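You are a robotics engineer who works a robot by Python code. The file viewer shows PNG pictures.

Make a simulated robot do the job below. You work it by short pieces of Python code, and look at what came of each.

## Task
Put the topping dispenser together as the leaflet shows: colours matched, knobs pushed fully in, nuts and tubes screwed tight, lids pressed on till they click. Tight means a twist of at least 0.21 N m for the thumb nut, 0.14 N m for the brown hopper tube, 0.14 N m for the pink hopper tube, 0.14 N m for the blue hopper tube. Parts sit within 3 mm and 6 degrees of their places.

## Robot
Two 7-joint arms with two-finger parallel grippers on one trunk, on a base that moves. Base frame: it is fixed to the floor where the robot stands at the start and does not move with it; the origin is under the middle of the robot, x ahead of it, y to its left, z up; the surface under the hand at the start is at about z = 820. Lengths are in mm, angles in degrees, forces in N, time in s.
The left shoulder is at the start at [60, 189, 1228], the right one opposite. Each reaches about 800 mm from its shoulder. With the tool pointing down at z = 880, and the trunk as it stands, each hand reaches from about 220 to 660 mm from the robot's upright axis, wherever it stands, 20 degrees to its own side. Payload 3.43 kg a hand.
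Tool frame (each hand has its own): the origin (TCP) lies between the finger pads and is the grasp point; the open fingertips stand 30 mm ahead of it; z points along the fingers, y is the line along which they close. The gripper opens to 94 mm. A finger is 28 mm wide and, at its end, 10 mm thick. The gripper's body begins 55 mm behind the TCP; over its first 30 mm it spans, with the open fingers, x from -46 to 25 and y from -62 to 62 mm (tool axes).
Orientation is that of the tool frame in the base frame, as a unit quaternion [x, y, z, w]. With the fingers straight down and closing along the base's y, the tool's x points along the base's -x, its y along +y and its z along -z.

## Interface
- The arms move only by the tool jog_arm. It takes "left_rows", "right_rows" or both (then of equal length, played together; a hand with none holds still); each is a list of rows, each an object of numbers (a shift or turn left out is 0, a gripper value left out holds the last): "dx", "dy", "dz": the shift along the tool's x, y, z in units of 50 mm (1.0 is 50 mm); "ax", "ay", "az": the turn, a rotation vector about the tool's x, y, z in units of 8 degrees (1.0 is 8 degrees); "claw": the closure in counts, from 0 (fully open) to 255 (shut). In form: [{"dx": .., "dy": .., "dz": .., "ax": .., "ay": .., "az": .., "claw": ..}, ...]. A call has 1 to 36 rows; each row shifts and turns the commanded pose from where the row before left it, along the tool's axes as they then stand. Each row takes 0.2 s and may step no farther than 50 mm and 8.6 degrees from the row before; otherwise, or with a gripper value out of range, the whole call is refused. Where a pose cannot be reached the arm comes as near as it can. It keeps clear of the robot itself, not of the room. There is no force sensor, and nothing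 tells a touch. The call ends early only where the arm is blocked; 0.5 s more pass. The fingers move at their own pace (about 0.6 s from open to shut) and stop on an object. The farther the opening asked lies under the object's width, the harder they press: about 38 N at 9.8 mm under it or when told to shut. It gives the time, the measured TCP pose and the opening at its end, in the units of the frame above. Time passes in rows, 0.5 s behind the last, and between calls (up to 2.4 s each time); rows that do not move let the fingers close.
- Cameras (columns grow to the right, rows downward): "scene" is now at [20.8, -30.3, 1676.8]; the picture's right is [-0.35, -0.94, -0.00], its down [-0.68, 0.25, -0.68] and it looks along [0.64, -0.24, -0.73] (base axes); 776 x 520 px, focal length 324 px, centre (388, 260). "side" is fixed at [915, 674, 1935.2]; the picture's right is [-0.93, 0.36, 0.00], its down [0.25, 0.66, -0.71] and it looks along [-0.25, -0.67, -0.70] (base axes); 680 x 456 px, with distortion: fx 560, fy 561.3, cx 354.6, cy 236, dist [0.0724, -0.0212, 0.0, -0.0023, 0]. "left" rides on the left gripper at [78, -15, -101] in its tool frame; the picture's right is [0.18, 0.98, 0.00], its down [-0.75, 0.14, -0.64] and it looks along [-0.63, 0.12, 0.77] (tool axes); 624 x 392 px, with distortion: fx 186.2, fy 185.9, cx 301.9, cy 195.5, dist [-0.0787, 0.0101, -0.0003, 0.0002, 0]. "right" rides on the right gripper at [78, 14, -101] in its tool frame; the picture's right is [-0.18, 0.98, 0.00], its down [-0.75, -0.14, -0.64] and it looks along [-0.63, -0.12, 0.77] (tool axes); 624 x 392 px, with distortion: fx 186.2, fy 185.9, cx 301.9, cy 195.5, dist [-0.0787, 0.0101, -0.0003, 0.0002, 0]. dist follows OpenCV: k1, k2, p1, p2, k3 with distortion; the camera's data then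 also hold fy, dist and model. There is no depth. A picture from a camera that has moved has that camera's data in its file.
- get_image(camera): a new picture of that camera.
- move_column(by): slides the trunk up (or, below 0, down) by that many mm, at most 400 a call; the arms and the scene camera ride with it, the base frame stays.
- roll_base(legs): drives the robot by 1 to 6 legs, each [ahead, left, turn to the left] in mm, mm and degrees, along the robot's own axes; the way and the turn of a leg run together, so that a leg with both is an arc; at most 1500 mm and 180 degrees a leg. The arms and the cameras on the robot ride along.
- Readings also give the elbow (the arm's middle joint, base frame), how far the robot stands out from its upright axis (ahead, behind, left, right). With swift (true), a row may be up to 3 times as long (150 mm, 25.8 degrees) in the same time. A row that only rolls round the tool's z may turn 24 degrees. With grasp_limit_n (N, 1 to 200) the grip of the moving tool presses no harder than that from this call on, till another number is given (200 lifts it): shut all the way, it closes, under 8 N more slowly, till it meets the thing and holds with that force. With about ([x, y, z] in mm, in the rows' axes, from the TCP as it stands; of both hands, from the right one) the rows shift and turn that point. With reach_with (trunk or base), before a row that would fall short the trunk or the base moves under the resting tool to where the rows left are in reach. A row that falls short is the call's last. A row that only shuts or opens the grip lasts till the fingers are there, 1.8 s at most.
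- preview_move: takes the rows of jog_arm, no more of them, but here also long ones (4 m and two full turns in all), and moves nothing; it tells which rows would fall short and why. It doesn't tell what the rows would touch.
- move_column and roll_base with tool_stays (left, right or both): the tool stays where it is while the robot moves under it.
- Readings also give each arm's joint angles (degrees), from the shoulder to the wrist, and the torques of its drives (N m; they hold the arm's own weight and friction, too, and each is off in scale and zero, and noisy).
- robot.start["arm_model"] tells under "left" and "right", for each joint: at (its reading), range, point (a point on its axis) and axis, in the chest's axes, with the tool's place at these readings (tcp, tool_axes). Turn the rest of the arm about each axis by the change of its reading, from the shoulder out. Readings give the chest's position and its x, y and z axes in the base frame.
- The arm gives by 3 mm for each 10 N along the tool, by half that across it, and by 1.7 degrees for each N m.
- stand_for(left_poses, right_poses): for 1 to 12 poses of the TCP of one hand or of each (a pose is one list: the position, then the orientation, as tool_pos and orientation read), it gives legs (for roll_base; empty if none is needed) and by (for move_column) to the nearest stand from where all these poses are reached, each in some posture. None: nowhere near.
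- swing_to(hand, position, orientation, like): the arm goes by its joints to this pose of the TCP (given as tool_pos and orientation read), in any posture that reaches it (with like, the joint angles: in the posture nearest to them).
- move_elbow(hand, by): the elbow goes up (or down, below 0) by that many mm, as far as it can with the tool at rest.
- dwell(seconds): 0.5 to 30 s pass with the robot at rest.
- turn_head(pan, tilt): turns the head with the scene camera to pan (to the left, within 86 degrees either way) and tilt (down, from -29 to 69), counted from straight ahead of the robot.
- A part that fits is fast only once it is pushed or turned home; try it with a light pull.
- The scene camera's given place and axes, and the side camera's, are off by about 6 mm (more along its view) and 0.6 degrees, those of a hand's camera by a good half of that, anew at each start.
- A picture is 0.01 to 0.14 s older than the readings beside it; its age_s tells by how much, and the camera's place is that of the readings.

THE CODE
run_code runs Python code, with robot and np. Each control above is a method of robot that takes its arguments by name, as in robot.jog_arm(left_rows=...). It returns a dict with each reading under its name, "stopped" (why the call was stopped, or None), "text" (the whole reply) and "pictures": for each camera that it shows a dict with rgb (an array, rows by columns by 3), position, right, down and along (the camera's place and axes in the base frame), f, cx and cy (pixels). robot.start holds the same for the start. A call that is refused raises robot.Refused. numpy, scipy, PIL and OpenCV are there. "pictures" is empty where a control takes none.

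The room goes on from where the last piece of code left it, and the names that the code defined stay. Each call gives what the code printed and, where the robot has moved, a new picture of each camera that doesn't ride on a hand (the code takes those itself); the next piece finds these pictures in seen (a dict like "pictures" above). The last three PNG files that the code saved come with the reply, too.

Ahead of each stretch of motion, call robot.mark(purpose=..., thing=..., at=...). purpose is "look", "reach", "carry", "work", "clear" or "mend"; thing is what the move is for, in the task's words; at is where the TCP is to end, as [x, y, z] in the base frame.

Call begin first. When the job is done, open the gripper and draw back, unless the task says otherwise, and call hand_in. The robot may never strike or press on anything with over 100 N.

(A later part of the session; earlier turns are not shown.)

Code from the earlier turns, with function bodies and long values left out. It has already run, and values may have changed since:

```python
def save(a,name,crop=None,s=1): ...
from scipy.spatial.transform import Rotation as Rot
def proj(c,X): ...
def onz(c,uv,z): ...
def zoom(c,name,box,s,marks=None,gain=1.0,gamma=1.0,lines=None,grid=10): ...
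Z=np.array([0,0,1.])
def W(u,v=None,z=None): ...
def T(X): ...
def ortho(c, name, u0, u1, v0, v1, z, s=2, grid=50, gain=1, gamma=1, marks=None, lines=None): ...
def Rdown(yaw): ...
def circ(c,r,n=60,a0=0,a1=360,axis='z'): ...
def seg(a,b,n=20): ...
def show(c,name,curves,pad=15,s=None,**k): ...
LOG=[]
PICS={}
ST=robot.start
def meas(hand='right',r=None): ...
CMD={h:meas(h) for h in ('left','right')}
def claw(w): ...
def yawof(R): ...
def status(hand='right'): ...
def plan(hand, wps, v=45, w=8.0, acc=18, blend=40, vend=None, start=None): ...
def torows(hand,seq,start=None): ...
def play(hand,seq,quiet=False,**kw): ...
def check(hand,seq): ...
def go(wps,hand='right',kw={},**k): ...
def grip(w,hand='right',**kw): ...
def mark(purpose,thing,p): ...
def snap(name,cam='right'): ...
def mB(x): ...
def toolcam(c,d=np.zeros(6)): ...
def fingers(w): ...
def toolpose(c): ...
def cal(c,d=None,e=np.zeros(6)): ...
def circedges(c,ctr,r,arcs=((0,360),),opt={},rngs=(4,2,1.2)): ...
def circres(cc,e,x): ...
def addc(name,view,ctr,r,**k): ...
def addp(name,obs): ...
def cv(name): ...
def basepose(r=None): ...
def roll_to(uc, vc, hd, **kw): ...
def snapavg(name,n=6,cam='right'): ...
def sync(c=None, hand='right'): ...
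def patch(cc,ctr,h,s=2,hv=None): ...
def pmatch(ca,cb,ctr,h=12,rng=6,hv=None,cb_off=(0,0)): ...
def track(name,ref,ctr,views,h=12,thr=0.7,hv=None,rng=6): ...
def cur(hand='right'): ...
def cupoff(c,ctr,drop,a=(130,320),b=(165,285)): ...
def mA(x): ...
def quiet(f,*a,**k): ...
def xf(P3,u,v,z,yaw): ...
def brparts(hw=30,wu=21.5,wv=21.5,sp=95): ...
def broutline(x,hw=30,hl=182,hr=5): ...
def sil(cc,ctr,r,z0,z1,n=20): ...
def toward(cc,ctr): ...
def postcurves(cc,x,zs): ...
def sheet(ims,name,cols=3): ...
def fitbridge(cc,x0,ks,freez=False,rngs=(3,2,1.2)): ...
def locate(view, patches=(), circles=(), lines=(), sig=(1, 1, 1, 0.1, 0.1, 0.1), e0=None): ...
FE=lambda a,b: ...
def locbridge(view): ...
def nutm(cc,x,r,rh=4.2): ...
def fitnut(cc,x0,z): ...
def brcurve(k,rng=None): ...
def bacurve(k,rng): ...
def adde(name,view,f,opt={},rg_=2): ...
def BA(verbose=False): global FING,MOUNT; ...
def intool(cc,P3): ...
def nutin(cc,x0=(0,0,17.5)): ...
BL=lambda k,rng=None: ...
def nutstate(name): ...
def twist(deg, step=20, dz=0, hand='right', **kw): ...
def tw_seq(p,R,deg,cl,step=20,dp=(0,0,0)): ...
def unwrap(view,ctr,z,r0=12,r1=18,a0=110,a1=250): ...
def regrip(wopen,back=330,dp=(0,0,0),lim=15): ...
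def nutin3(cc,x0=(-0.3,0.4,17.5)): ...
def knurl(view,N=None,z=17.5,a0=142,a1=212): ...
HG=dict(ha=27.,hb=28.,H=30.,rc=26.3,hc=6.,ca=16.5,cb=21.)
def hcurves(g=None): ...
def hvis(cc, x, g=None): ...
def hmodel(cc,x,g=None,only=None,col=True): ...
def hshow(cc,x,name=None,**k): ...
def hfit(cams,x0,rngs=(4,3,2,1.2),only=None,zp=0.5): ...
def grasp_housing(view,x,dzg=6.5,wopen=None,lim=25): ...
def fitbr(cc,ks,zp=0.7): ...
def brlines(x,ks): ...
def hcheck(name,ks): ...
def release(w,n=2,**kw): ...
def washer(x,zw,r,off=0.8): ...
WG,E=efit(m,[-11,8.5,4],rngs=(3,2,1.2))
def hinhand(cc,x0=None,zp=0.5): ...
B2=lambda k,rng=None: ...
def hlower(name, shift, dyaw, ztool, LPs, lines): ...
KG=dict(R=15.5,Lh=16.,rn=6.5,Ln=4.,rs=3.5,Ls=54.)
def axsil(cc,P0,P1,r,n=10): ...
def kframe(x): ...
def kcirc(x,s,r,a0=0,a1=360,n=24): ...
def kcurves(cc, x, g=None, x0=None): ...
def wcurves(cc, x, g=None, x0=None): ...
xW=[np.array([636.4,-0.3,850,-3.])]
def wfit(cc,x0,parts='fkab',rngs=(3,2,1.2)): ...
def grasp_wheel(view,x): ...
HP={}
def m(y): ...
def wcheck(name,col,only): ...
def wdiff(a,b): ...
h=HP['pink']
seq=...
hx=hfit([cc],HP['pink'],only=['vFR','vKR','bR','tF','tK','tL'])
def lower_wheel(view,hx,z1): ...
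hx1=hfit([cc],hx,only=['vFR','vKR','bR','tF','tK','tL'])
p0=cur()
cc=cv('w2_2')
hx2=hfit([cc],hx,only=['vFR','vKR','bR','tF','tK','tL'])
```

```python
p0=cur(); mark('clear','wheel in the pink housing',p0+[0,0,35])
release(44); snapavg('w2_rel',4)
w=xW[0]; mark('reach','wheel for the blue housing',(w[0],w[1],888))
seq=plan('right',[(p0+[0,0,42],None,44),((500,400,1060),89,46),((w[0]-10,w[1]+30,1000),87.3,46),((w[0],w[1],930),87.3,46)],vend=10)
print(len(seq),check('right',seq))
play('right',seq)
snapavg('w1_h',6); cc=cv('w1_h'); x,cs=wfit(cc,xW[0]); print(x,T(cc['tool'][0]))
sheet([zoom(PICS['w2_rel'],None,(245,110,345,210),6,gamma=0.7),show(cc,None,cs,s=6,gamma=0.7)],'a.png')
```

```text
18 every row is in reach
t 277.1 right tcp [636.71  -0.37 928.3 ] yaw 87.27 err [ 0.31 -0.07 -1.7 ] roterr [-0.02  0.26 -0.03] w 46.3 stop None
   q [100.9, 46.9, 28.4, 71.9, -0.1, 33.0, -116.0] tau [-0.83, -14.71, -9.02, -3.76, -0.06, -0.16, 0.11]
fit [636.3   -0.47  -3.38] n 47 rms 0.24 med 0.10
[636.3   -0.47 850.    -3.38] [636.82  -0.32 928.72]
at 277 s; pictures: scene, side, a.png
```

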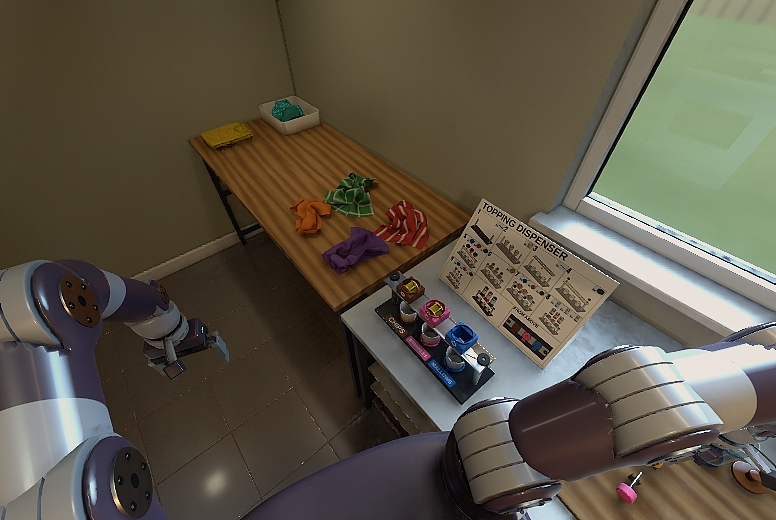

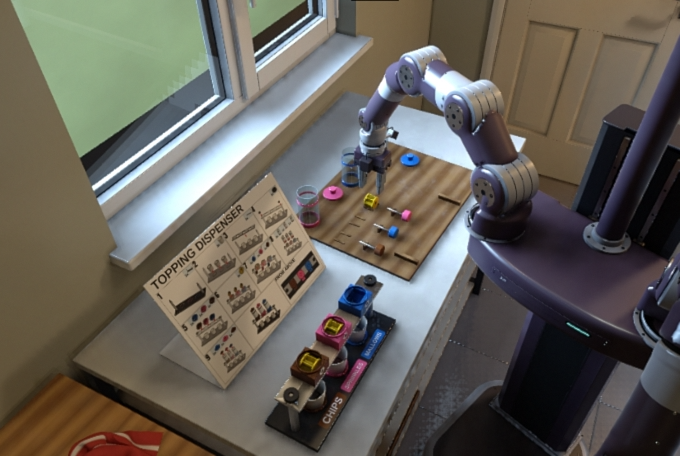

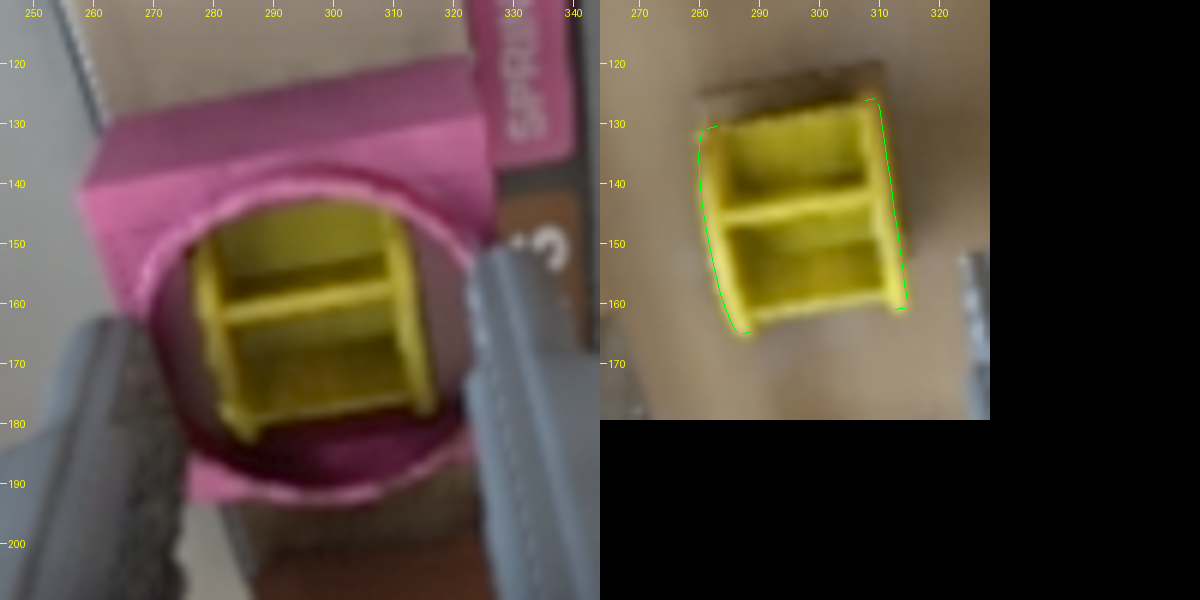

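```python
grasp_wheel('w1_h',x)
snapavg('w1_g',4); print(wdiff('w2_g','w1_g'))
xx,_=wfit(cv('w1_g'),x,parts='fk'); cc=cv('w1_g'); print((W(xx[:3])-cc['tool'][0])@cc['tool'][1])
if abs(ST['right_gripper_width']-30)<1:
    h=HP['blue']; p0=cur()
    mark('carry','wheel for the blue housing',(h[0],h[1],1018))
    seq=plan('right',[(p0+[0,0,70],None),((540,240,1062),89),((h[0]+5,h[1]-60,1066),89.6),((h[0],h[1],1060),89.6),((h[0],h[1],1047),89.6)],vend=10)
    print(check('right',seq))
    play('right',seq)
    snapavg('w1_l',6); cc=cv('w1_l'); print(wdiff('w1_g','w1_l'))
    hx=hfit([cc],HP['blue'],only=['vFR','vKR','bR','tF','tK','tL']); print('tool',T(cc['tool'][0]),yawof(cc['tool'][1]))
    hshow(cc,hx,'a.png')
```

```text
t 279.8 right tcp [636.04   1.   887.8 ] yaw 87.42 err [ 0.16  1.45 -0.98] roterr [0.02 0.36 0.21] w 29.7 stop None
   q [100.9, 53.0, 28.9, 68.3, -0.2, 30.1, -115.9] tau [-0.61, -14.77, -8.94, -3.73, -0.14, -0.03, 0.1]
(-0.07, -1.07, 0.9)
fit [635.06   0.12  -4.76] n 28 rms 0.44 med 0.35
[ 0.83  0.05 38.29]
every row is in reach
t 284.0 right tcp [ 457.19  436.01 1046.  ] yaw 89.45 err [-0.64  1.09 -1.  ] roterr [-0.24  0.34 -0.15] w 29.7 stop None
   q [27.4, 7.5, 35.8, 109.5, 0.1, 27.5, -44.8] tau [-0.24, -8.48, -7.81, -3.63, -0.15, -0.04, 0.11]
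(-0.75, 0.37, 0.6)
fit [456.92 434.77 979.02  -0.48] n 68 rms 0.50 med 0.28
tool [ 456.71  436.71 1045.92] 89.46871595629096
at 284 s; pictures: scene, side, a.png
```

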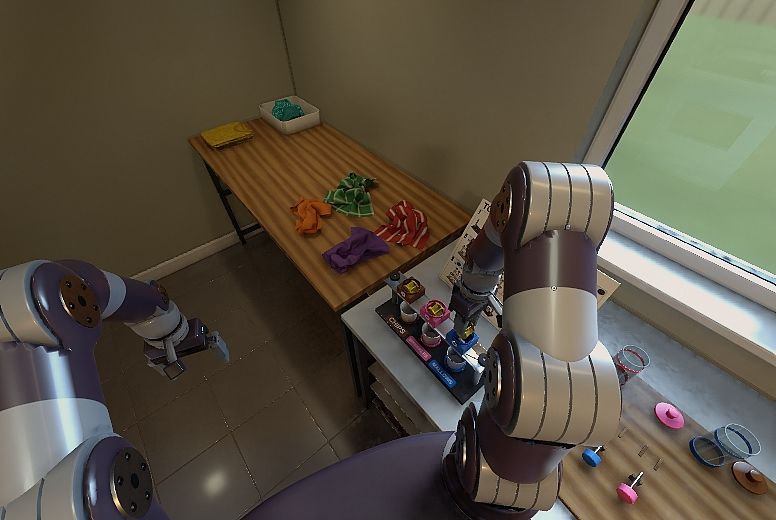

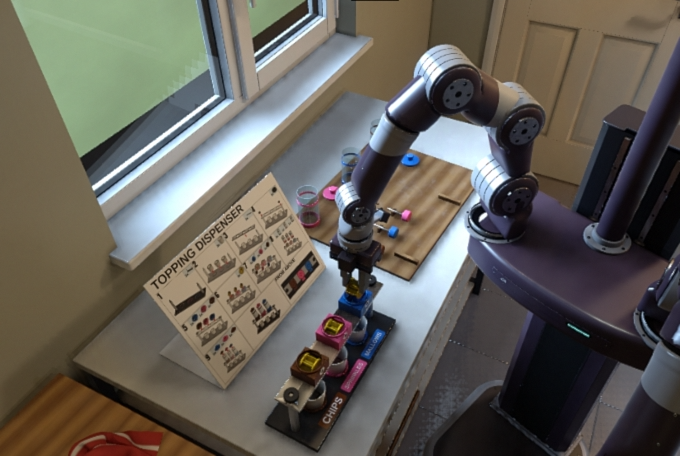

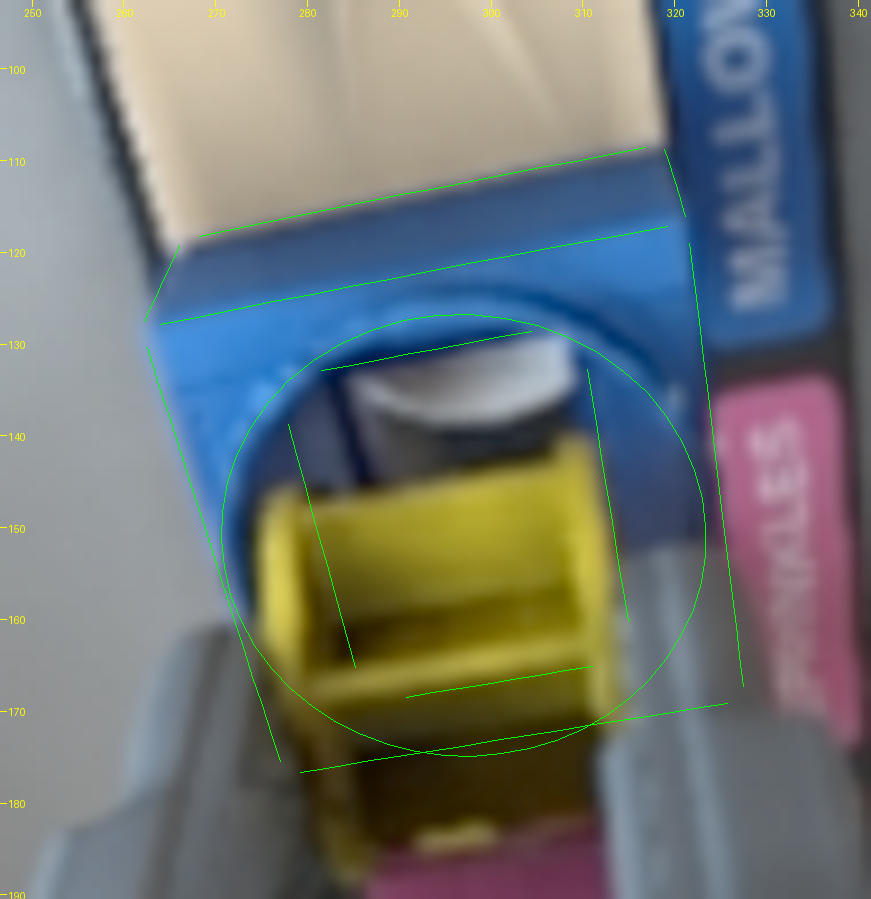

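```python
lower_wheel('w1_l',hx+[-0.2,1.0,0,0],1031)
snapavg('w1_1',4); cc=cv('w1_1'); print(wdiff('w1_l','w1_1'))
hx1=hfit([cc],hx,only=['vFR','vKR','bR','tF','tK','tL']); print('tool',T(cc['tool'][0]),yawof(cc['tool'][1]))
hshow(cc,hx1,'a.png')
```

```text
shift [ 0.46 -0.94  0.  ] 89.6550885604199
t 285.1 right tcp [ 457.55  435.04 1031.4 ] yaw 89.45 err [-0.74  1.06  0.4 ] roterr [-0.17  0.19 -0.21] w 29.7 stop None
   q [27.7, 9.4, 37.2, 108.8, 0.1, 24.8, -45.0] tau [-0.44, -9.14, -7.61, -3.27, -0.1, -0.12, 0.11]
(0.3, 0.01, 0.84)
fit [456.8  435.49 979.56  -0.12] n 68 rms 0.39 med 0.20
tool [ 457.63  435.88 1031.82] 89.48650871633994
at 285 s; pictures: scene, side, a.png
```

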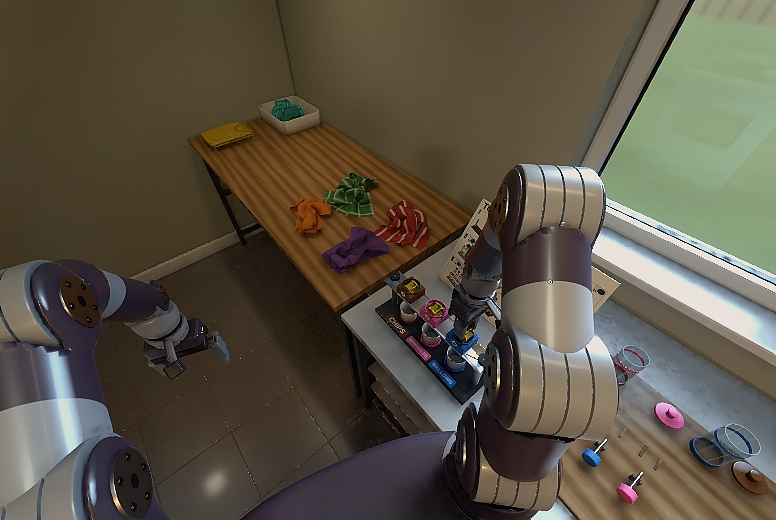

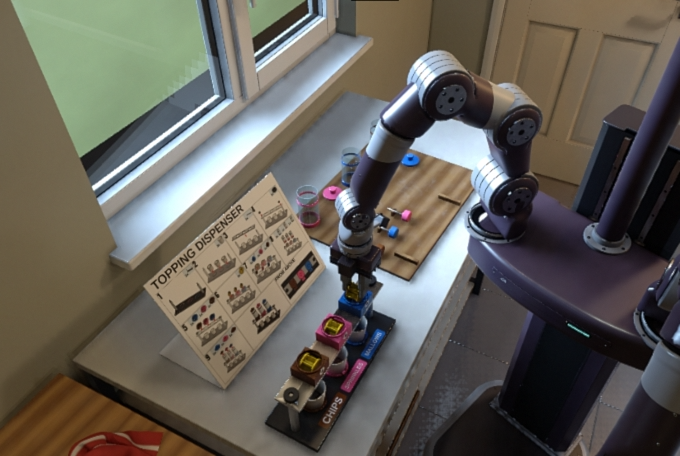

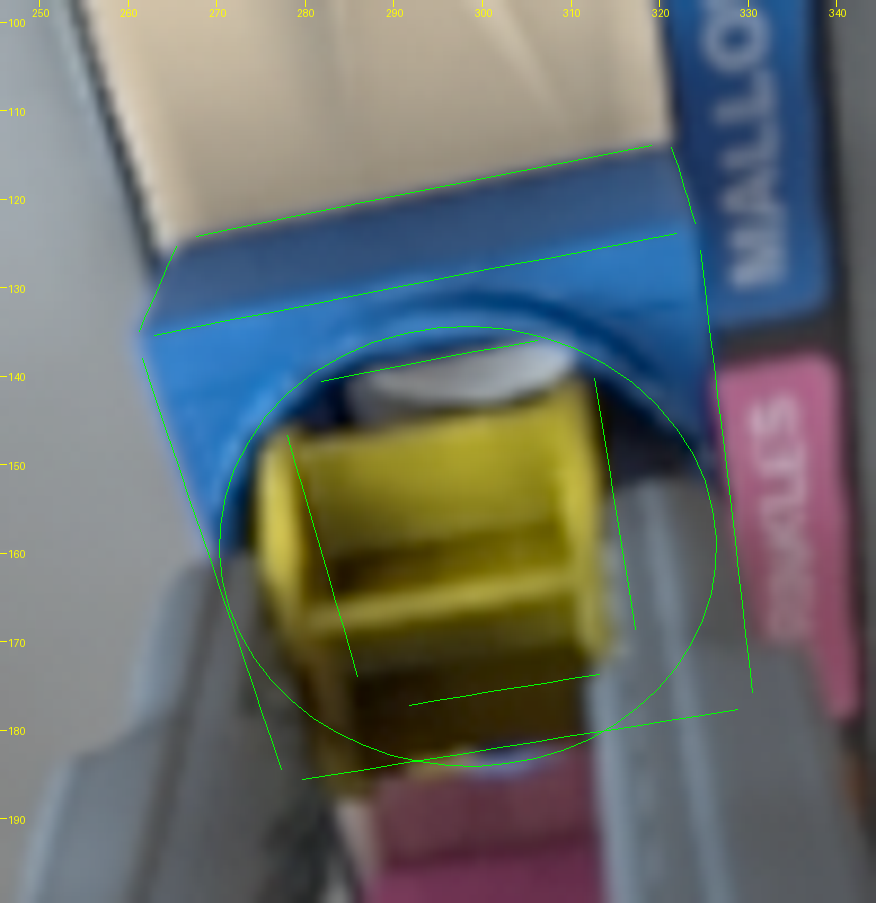

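```python
p0=cur(); go([((p0[0]-0.2,p0[1]+0.2,1017.3),None)],v=6,acc=5,vend=3)
snapavg('w1_2',4); cc=cv('w1_2'); print(wdiff('w1_1','w1_2'))
def Rt(psi,al): return Rdown(psi)@Rot.from_euler('y',-al,degrees=True).as_matrix()
print(KG,WG,HG)
ims=[]
for al in (15,20,25):
    a=np.radians(al)
    low=14*np.sin(a)+30*np.cos(a); fwd=14*np.cos(a)+30*np.sin(a)
    dz=16.4-low-3; du=fwd-2.5   # knob inner face relative to TCP
    R=Rt(0,al); tt=lambda P3:intool(cc,W(np.asarray(P3,float))@R)
    cs=[tt(circ((du,0,dz),15.8,axis='u')),tt(circ((du-16,0,dz),15.8,axis='u')),tt(seg((du,0,dz),(du+57,0,dz))),tt(circ((du+62,0,dz),8.1,axis='u')),tt([(du+63,28,dz+8.3),(du+63,-28,dz+8.3),(du+63,-28,dz-20),(du+63,28,dz-20),(du+63,28,dz+8.3)])]
    print(al,du,dz)
    ims.append(zoom(cc,None,(250,140,360,250),4,lines=[proj(cc,W(P)) for P in cs]))
sheet(ims,'a.png')
```

```text
t 286.2 right tcp [ 458.43  434.54 1016.9 ] yaw 89.45 err [ 0.34  0.35 -0.4 ] roterr [-0.39  0.27 -0.21] w 29.7 stop None
   q [27.6, 11.3, 38.4, 108.0, 0.1, 22.5, -45.0] tau [-0.32, -9.3, -7.56, -3.1, -0.06, -0.13, 0.06]
(0.3, 0.18, 0.64)
{'R': 15.8, 'Lh': 16, 'rn': 6.5, 'Ln': 5, 'rs': 3.2, 'Ls': 57} [-8.26  8.14  3.67] {'ha': 27.9, 'hb': 27.9, 'H': 29.2, 'rc': 25.7, 'hc': 6.5, 'ca': 15.9, 'cb': 20}
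15 18.787532921122576 -19.201241420107344
20 20.91630099077278 -19.579060630136617
25 22.866856870734082 -19.705889275469296
at 286 s; pictures: scene, side, a.png
```

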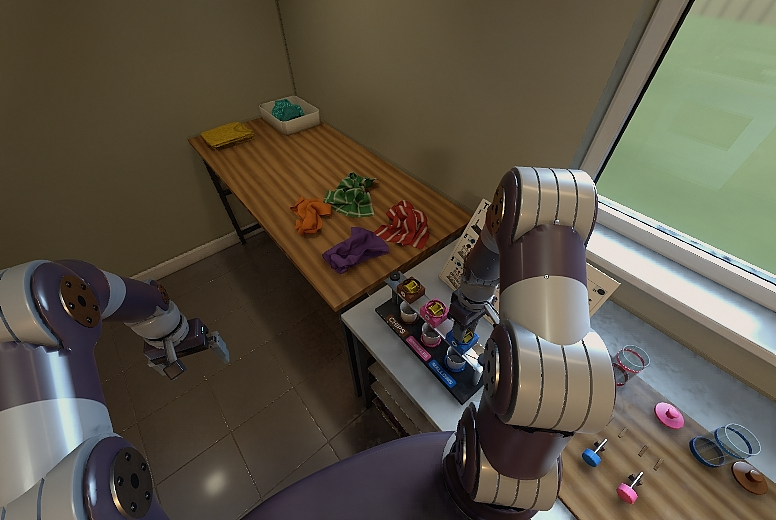

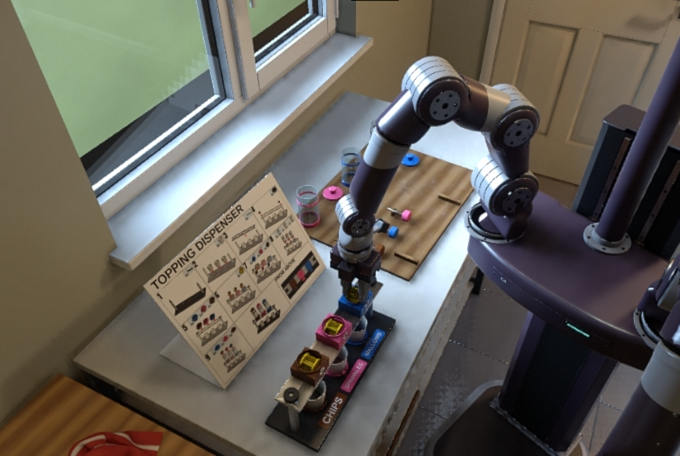

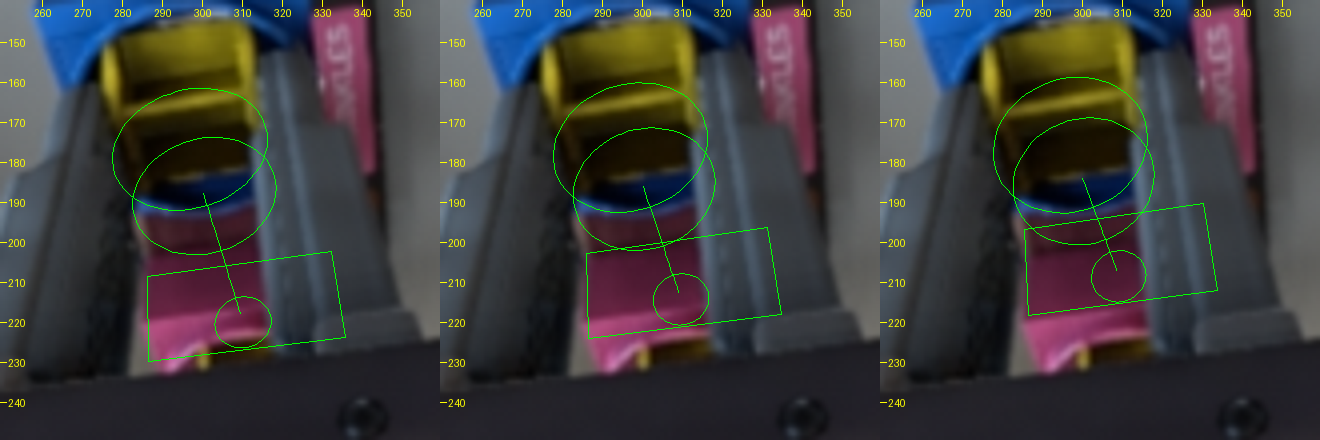

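```python
AL=20; KOFF=np.array([20.9,0,-19.6])  # knob inner face from TCP, in knob axes
KP={'pink':np.array([526.2,5.6,848.,-2.8,0]),'blue':np.array([530.2,85.6,848.,-2.8,0]),'brown':np.array([534.2,165.5,848.,-2.8,0])}
def ktcp(x): a,b,c_=kframe(np.r_[x[:4],0]); return x[:3]-a*KOFF[0]-Z*KOFF[2]
S=lambda p,R:(W(np.array(p,float)),R,claw(50))
for col in ['brown','blue','pink']:
    t=ktcp(KP[col]); h=HP[col]
    seq=[S(cur()+[0,0,45],CMD['right'][1]),S((490,300,1040),Rt(45,10)),S(t+[0,0,45],Rt(-3,AL)),S(t,Rt(-3,AL)),S(t+[0,0,60],Rt(-3,AL)),S((400,300,1020),Rt(0,AL)),S((345,h[1]-40,1000),Rt(0,AL)),S((345,h[1],990.6),Rt(0,AL)),S((403,h[1],990.6),Rt(0,AL))]
    print(col,check('right',seq))
# knobs as seen from the wheel views
cc=cv('w2_g')
ims=[]
for col in KP:
    o=kcurves(cc,KP[col]); ims.append(show(cc,None,list(o.values()),s=5))
sheet(ims,'a.png',2)
```

```text
brown right hand would fall short: row 4, 6, 7, 8, 9 (row 4: joint 3, 5, 7 at its end (1 is at the shoulder); short by 28.0 mm and 0.0 degrees; another posture of the arm reaches the last pose; with reach_with the robot looks for a place from which the rows are in reach)
blue right hand would fall short: row 6, 7, 8, 9 (row 6: joint 2, 7 at its end (1 is at the shoulder); short by 151.0 mm and 3.0 degrees; another posture of the arm reaches the last pose; with reach_with the robot looks for a place from which the rows are in reach)
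pink right hand would fall short: row 6, 7, 8, 9 (row 6: joint 2, 7 at its end (1 is at the shoulder); short by 152.0 mm and 2.0 degrees; another posture of the arm reaches the last pose; with reach_with the robot looks for a place from which the rows are in reach)
at 286 s; pictures: scene, side, a.png
```

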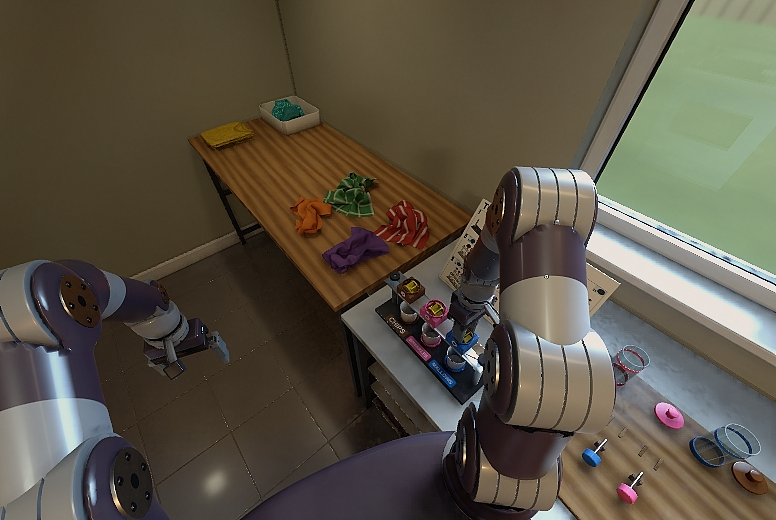

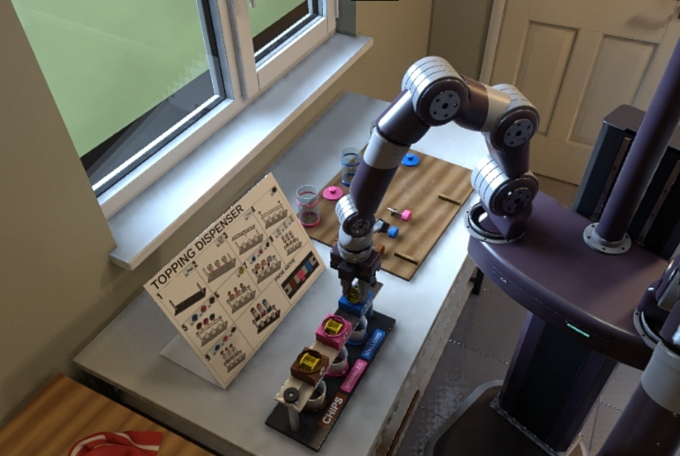

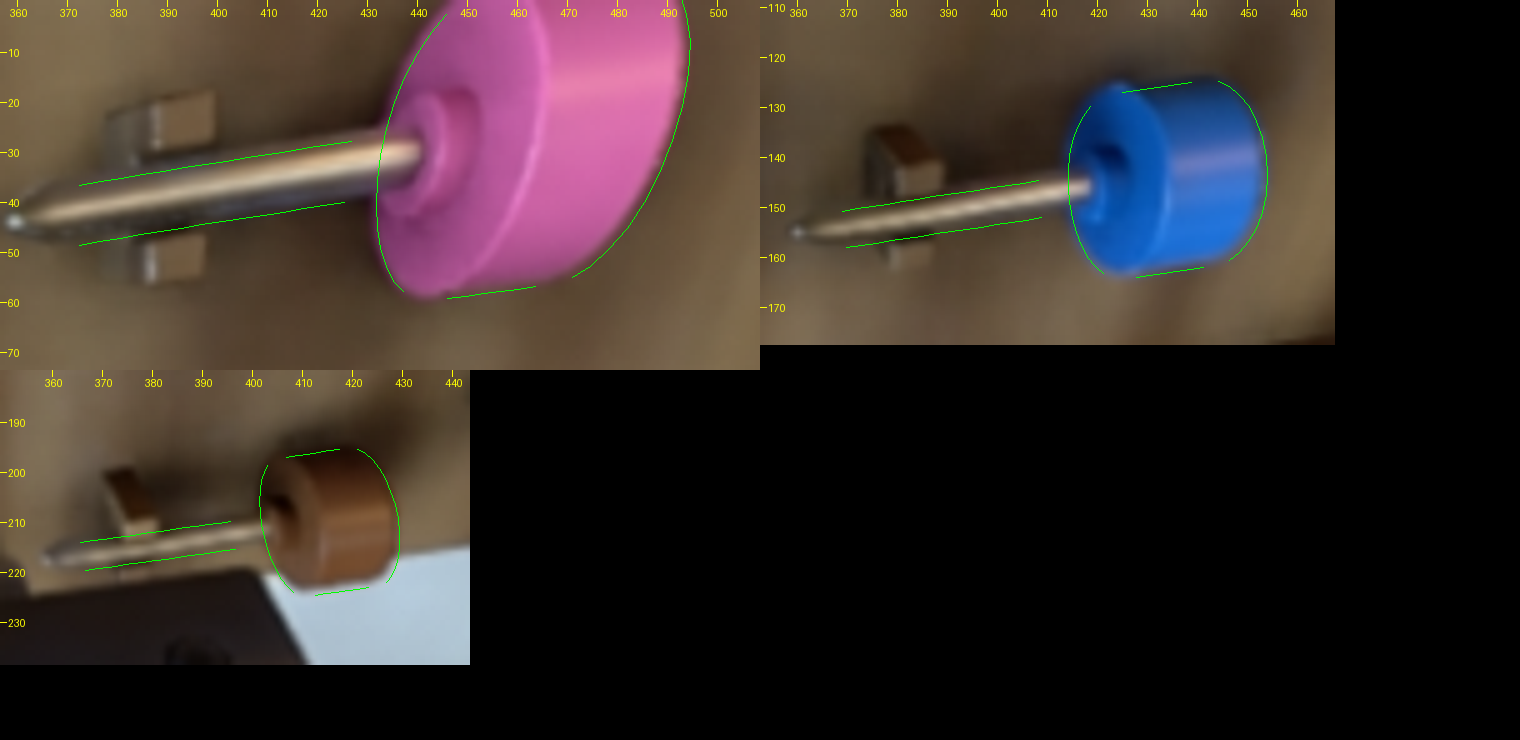

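```python
def test(dshift,cols=('brown','blue','pink'),al=AL):
    d=np.array(dshift,float)
    S=lambda p,R:(W(np.array(p,float)-d),R,claw(50))
    for col in cols:
        t=ktcp(KP[col]); h=HP[col]
        seq=[(W(cur()+[0,0,45]),CMD['right'][1],claw(50)),S((490,300,1040),Rt(45,al/2)),S(t+[0,0,45],Rt(-3,al)),S(t,Rt(-3,al)),S(t+[0,0,60],Rt(-3,al)),S((440,270,1010),Rt(0,al)),S((360,390,1030),Rt(0,al)),S((345,h[1]-20,1000),Rt(0,al)),S((345,h[1],990.6),Rt(0,al)),S((403,h[1],990.6),Rt(0,al)),S((385,h[1],1050),Rt(0,al)),S((440,300,1050),Rt(0,al))]
        print(dshift,col,check('right',seq)[:230])
for d in [(-100,0,0),(-140,0,0),(-180,0,0),(-220,0,0)]: test(d)
print({k:v for k,v in robot.start['arm_model']['right'].items()})
```

```text
(-100, 0, 0) brown every row is in reach
(-100, 0, 0) blue every row is in reach
(-100, 0, 0) pink every row is in reach
(-140, 0, 0) brown every row is in reach
(-140, 0, 0) blue every row is in reach
(-140, 0, 0) pink every row is in reach
(-180, 0, 0) brown every row is in reach
(-180, 0, 0) blue every row is in reach
(-180, 0, 0) pink every row is in reach
(-220, 0, 0) brown every row is in reach
(-220, 0, 0) blue every row is in reach
(-220, 0, 0) pink every row is in reach
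{'at': [60.2, 16.84, 14.12, 109.26, 0.01, 39.78, -60.21], 'range': [[-129.0, 129.0], [-18.0, 155.0], [-26.0, 95.0], [2.0, 147.0], [-164.0, 164.0], [-115.0, 55.0], [-172.0, 172.0]], 'point': [[58.6, -188.1, -99.4], [58.5, -188.0, 0.6], [81.2, -227.8, 152.6], [136.4, -324.4, 271.0], [177.2, -395.6, 226.8], [235.9, -497.8, 85.6], [236.0, -497.9, 15.6]], 'axis': [[0.0012, -0.0007, -1.0], [0.8677, 0.497, 0.0007], [0.8677, 0.497, 0.0007], [0.8677, 0.497, 0.0007], [0.319, -0.5558, -0.7677], [0.8678, 0.4969, 0.0008], [0.0013, -0.0006, -1.0]], 'slides': [False, False, False, False, False, False, False], 'tcp': [236.2, -498.0, -119.4], 'tool_axes': [[-1.0, -0.0001, -0.0013], [-0.0001, 1.0, -0.0006], [0.0013, -0.0006, -1.0]]}
at 286 s; pictures: scene, side
```

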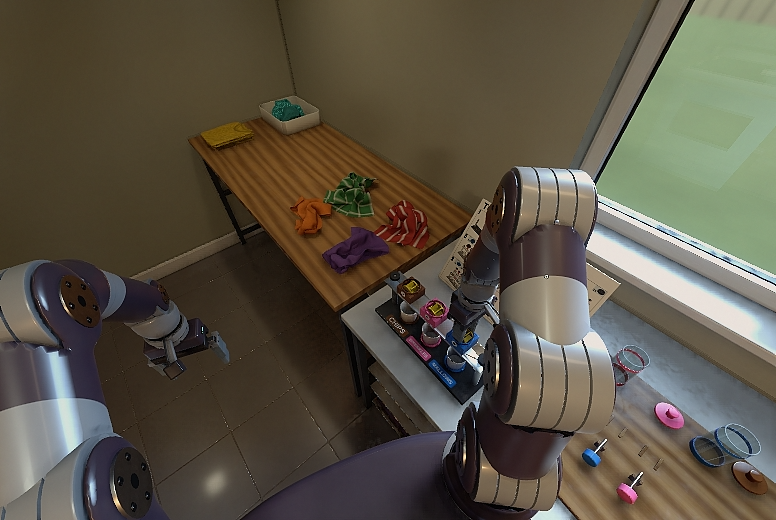

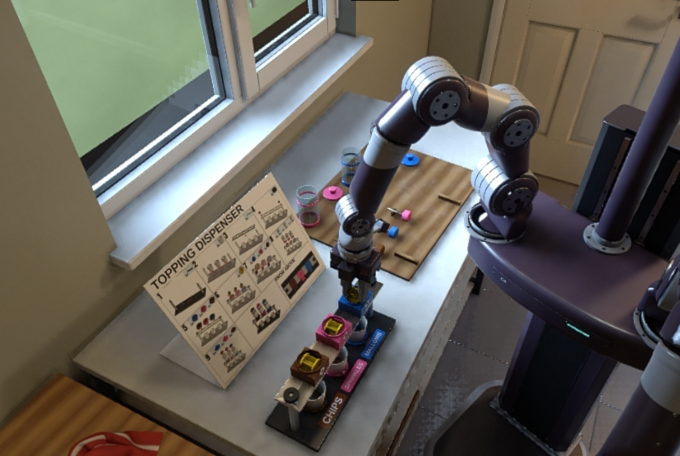

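```python
print(T(meas('left')[0]), {k:v for k,v in ST.items() if 'out' in k or 'stand' in k or 'base' in k or 'chest' in k})
th=np.radians(72.3)
def foot(uc,vc): return circ((uc,vc,0),330)
a=ortho(seen['scene'],None,-1000,700,-900,1500,0,s=0.35,grid=200,gamma=0.6,lines=[foot(-100,218)])
b=ortho(seen['side'],None,-1000,700,-900,1500,0,s=0.35,grid=200,gamma=0.6,lines=[foot(-100,218)])
c_=ortho(robot.start['pictures']['scene'],None,-1000,700,-900,1500,0,s=0.35,grid=200,gamma=0.6,lines=[foot(-100,218)])
sheet([a,b,c_],'a.png',2)
save(robot.get_image(camera='left')['pictures']['left'],'b.png',s=1.5)
```

```text
[ -57.85  730.93 1036.9 ] {"right joints allow a turn about the tool's z of": [210.0, -120.0], 'stands out': [507.0, 264.0, 311.0, 385.0], 'chest position': [191.7, 113.6, 1227.7], 'chest axes': [[0.9199, 0.3922, -0.0015], [-0.3922, 0.9199, 0.0003], [0.0015, 0.0004, 1.0]]}
at 286 s; pictures: a.png, b.png
```

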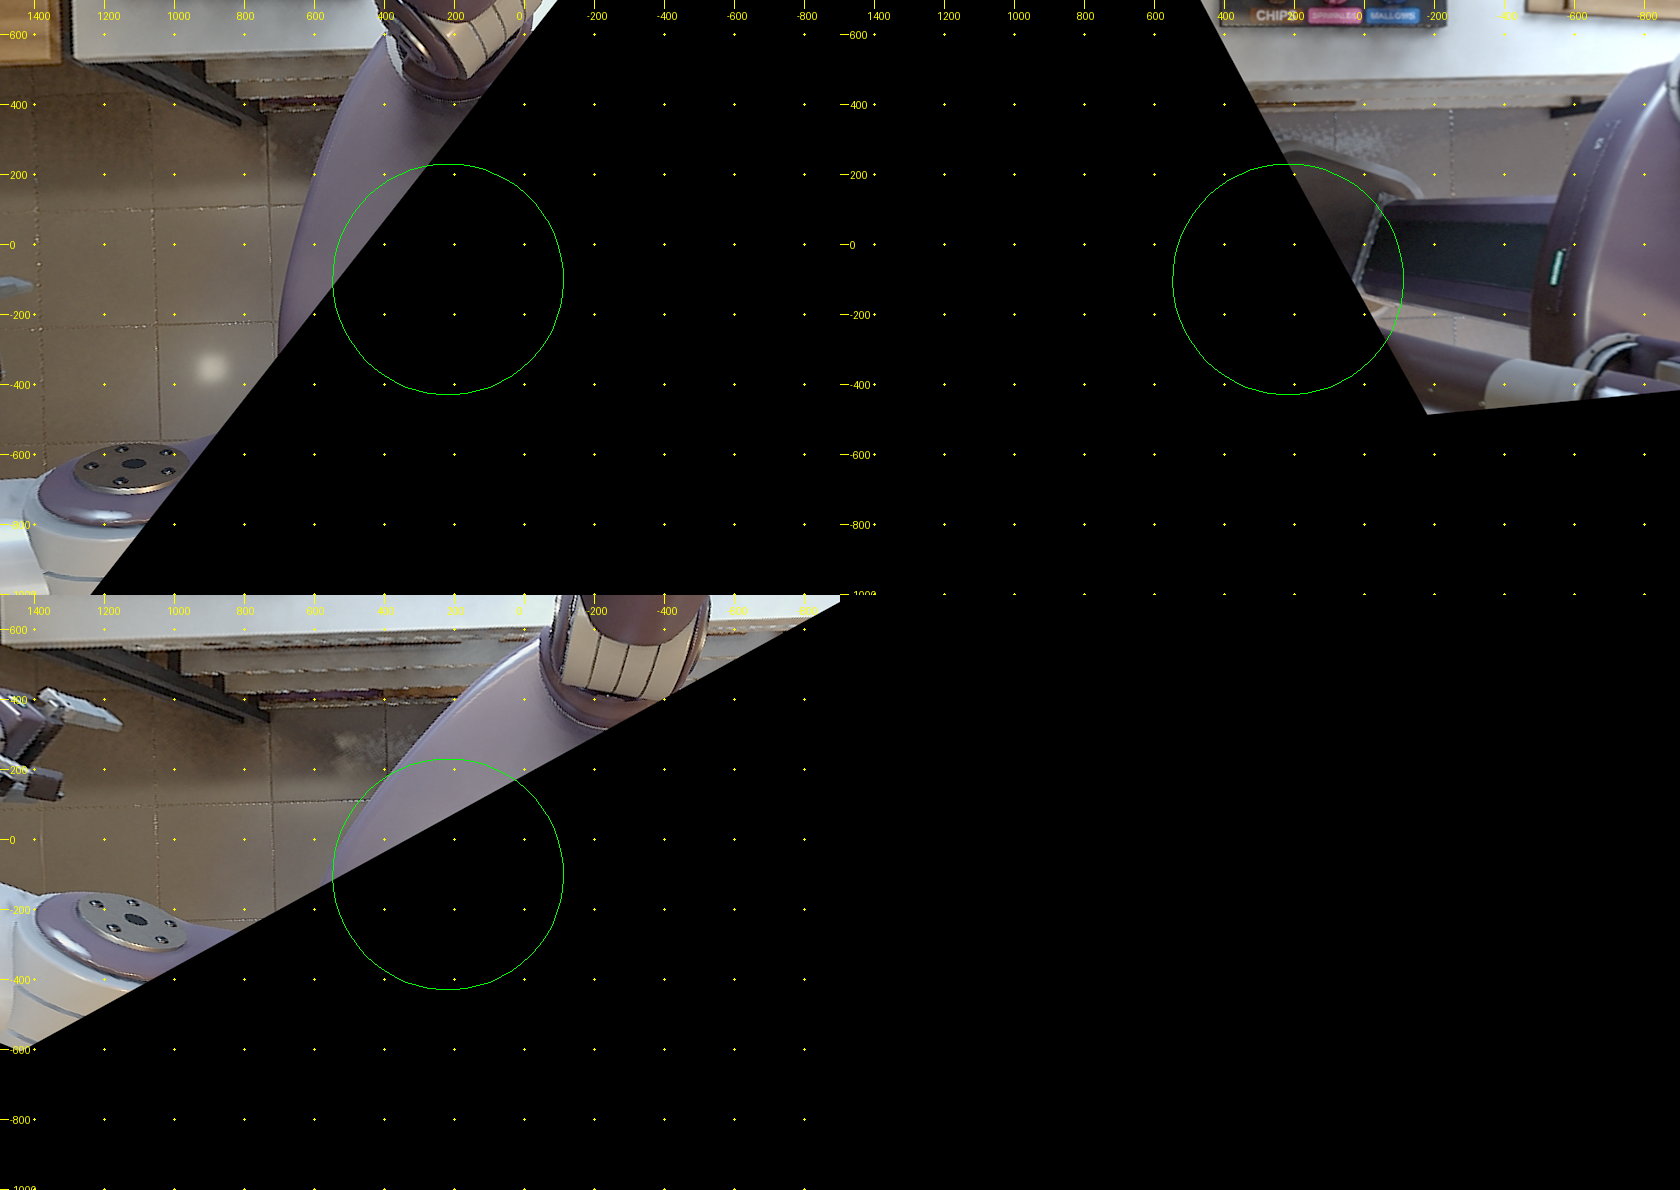

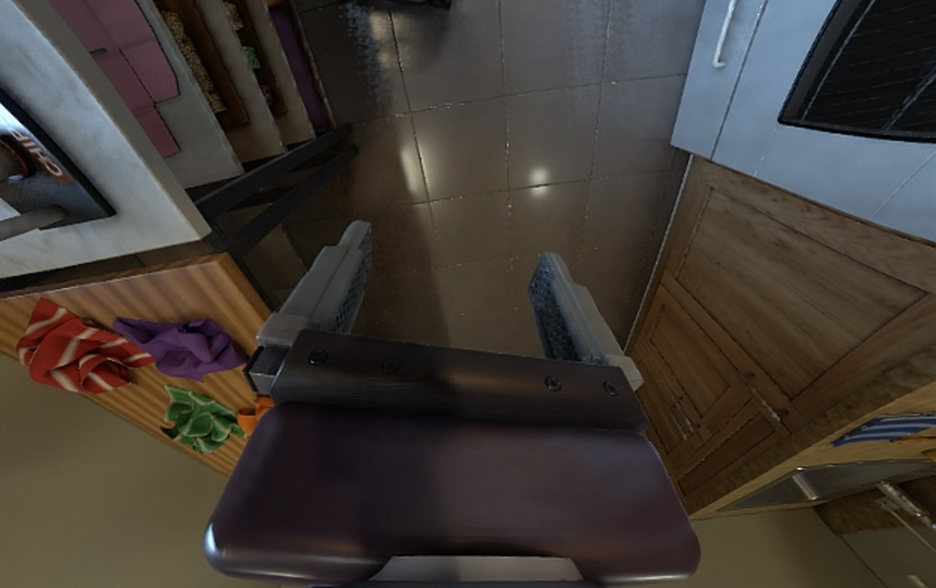

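```python
cl=robot.get_image(camera='left')['pictures']['left']
for uv in [(672,145),(690,155),(640,310),(700,10),(345,135)]: print(uv,T(onz(cl,np.array(uv)/1.5,0)),T(onz(cl,np.array(uv)/1.5,100)))
```

```text
(672, 145) [-886.06  959.86    0.  ] [-814.13  932.88  100.  ]
(690, 155) [-975.31 1003.64    0.  ] [-895.54  972.81  100.  ]
(640, 310) [-1015.06  1859.52     0.  ] [-931.8  1753.57  100.  ]
(700, 10) [-852.33  557.58    0.  ] [-783.36  565.91  100.  ]
(345, 135) [349.8  787.98   0.  ] [313.26 776.09 100.  ]
at 286 s; pictures: none, as the robot has not moved
```

```python
p0=cur(); mark('clear','wheel in the blue housing',p0+[0,0,40])
release(46); snapavg('w1_rel',4)
go([(p0+[0,0,40],None,48)])
snapavg('w1_done',6)
t=ktcp(KP['brown']); mark('reach','brown knob',t)
roll_to(-100,218.6,72.3)
c=snapavg('kb_0',6); p,R=cal(c)['tool']; print(T(p),yawof(R),cur(),yawof(CMD['right'][1]))
sheet([zoom(PICS['w1_rel'],None,(245,110,345,210),6,gamma=0.7),zoom(PICS['w1_done'],None,(245,100,345,240),5,gamma=0.7)],'a.png'); save(c,'b.png',s=2)
```

```text
t 288.0 right tcp [ 456.4   434.18 1056.9 ] yaw 89.60 err [-1.69 -0.   -0.4 ] roterr [ 0.    0.   -0.06] w 46.9 stop None
   q [27.6, 5.8, 35.0, 110.4, 0.0, 28.7, -44.9] tau [0.02, -8.34, -7.75, -3.6, -0.05, -0.01, 0.03]
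leg [-42.46 133.32  -0.  ] base [-104.11  219.18    0.  ] 72.2 None
t 289.9 right tcp [ 317.93  434.53 1057.2 ] yaw 89.60 err [ 3.49  0.42 -0.1 ] roterr [-0.11  0.04  0.04] w 46.9 stop None
   q [27.6, 6.0, 34.9, 110.3, 0.0, 28.8, -44.9] tau [-0.26, -8.05, -7.83, -3.8, -0.02, -0.02, 0.03]
[ 317.54  434.13 1057.46] 89.45809620208811 [ 314.44  434.11 1057.3 ] 89.55508856041992
at 290 s; pictures: scene, side, a.png, b.png
```

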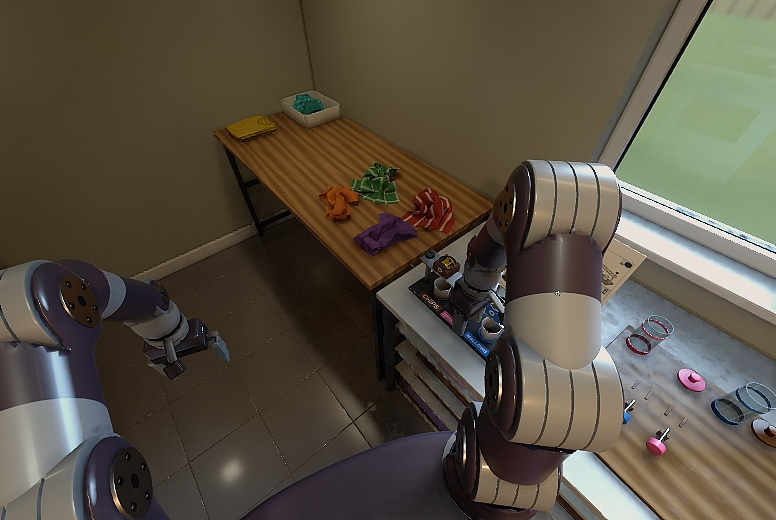

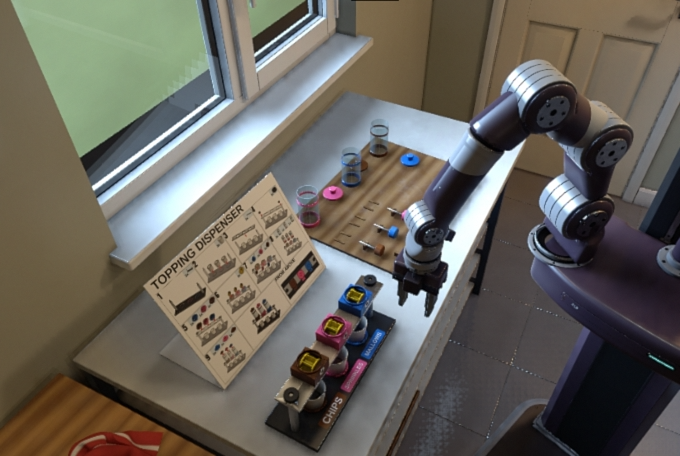

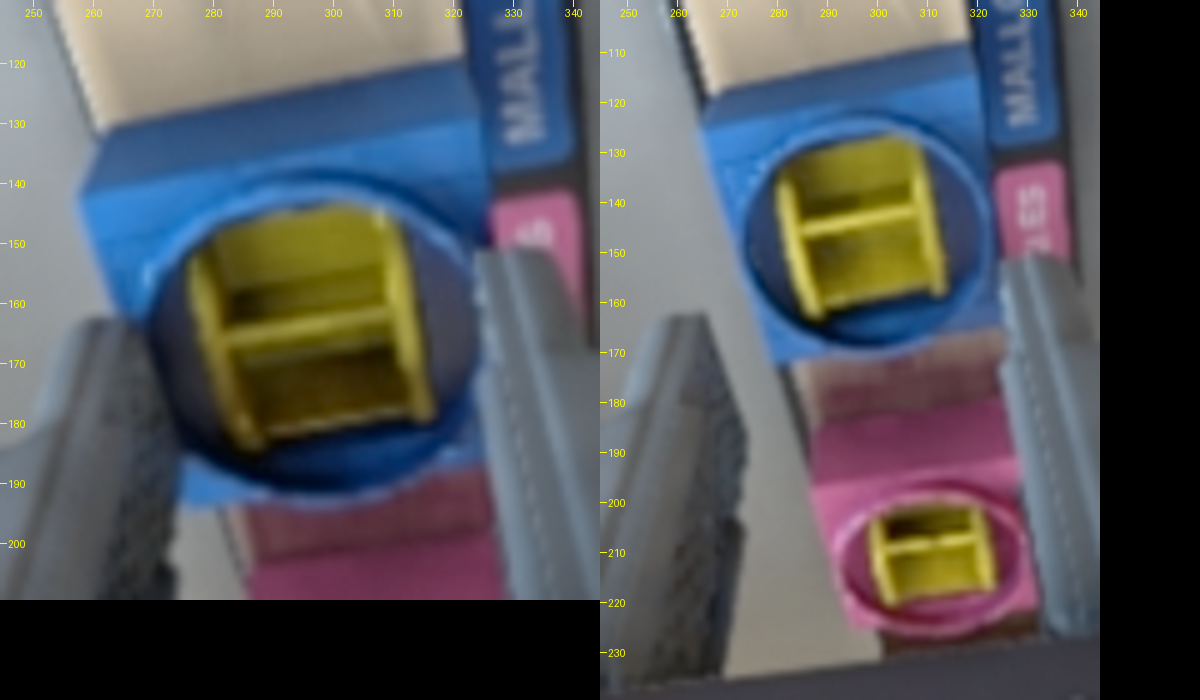

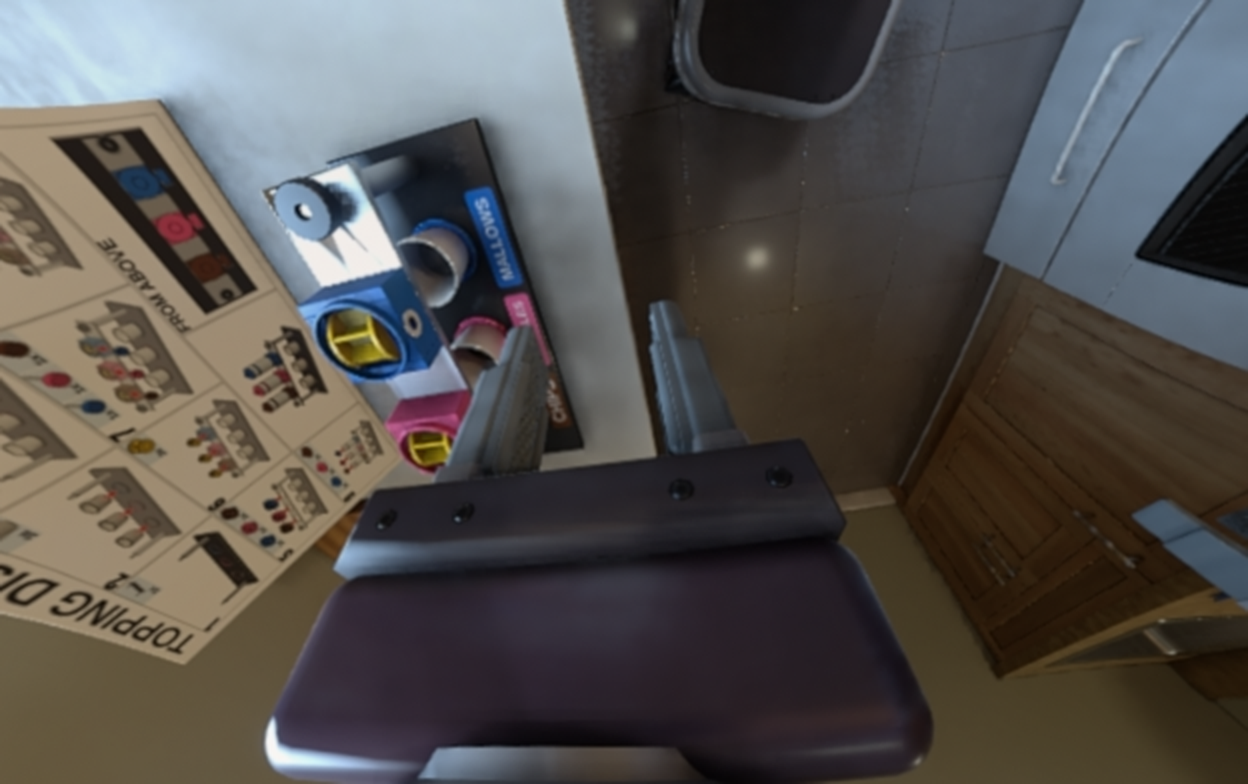

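```python
pb=cv('w1_done')['tool'][0]; eb=LOG[-2]['cmd']['right'][0]-pb; print(T(eb))
CMD['right']=(p+eb*0.7,Rdown(89.55))
t=ktcp(KP['brown'])
seq=plan('right',[((420,270,1010),Rt(45,10),50),(t+[-6,4,70],Rt(-3,AL),50),(t+[0,0,38],Rt(-3,AL),50)],vend=10)
print(len(seq),check('right',seq))
play('right',seq)
snapavg('kb_h',8); cc=cv('kb_h')
o=kcurves(cc,KP['brown']); a,b,c_=kframe(KP['brown'])
show(cc,'a.png',list(o.values())+[kcirc(KP['brown'],57,1)],gamma=0.7); save(cc,'b.png',s=2)
```

```text
[ 1.72 -0.35  0.23]
16 every row is in reach
t 293.6 right tcp [512.26 166.31 904.9 ] yaw -2.78 err [-1.07 -0.21 -0.7 ] roterr [-0.25  0.02  0.12] w 49.8 stop None
   q [80.1, 21.3, 69.9, 67.6, 51.7, 2.0, -56.4] tau [-0.51, -11.48, -8.22, -3.7, -0.03, -0.31, 0.07]
at 294 s; pictures: scene, side, a.png, b.png
```

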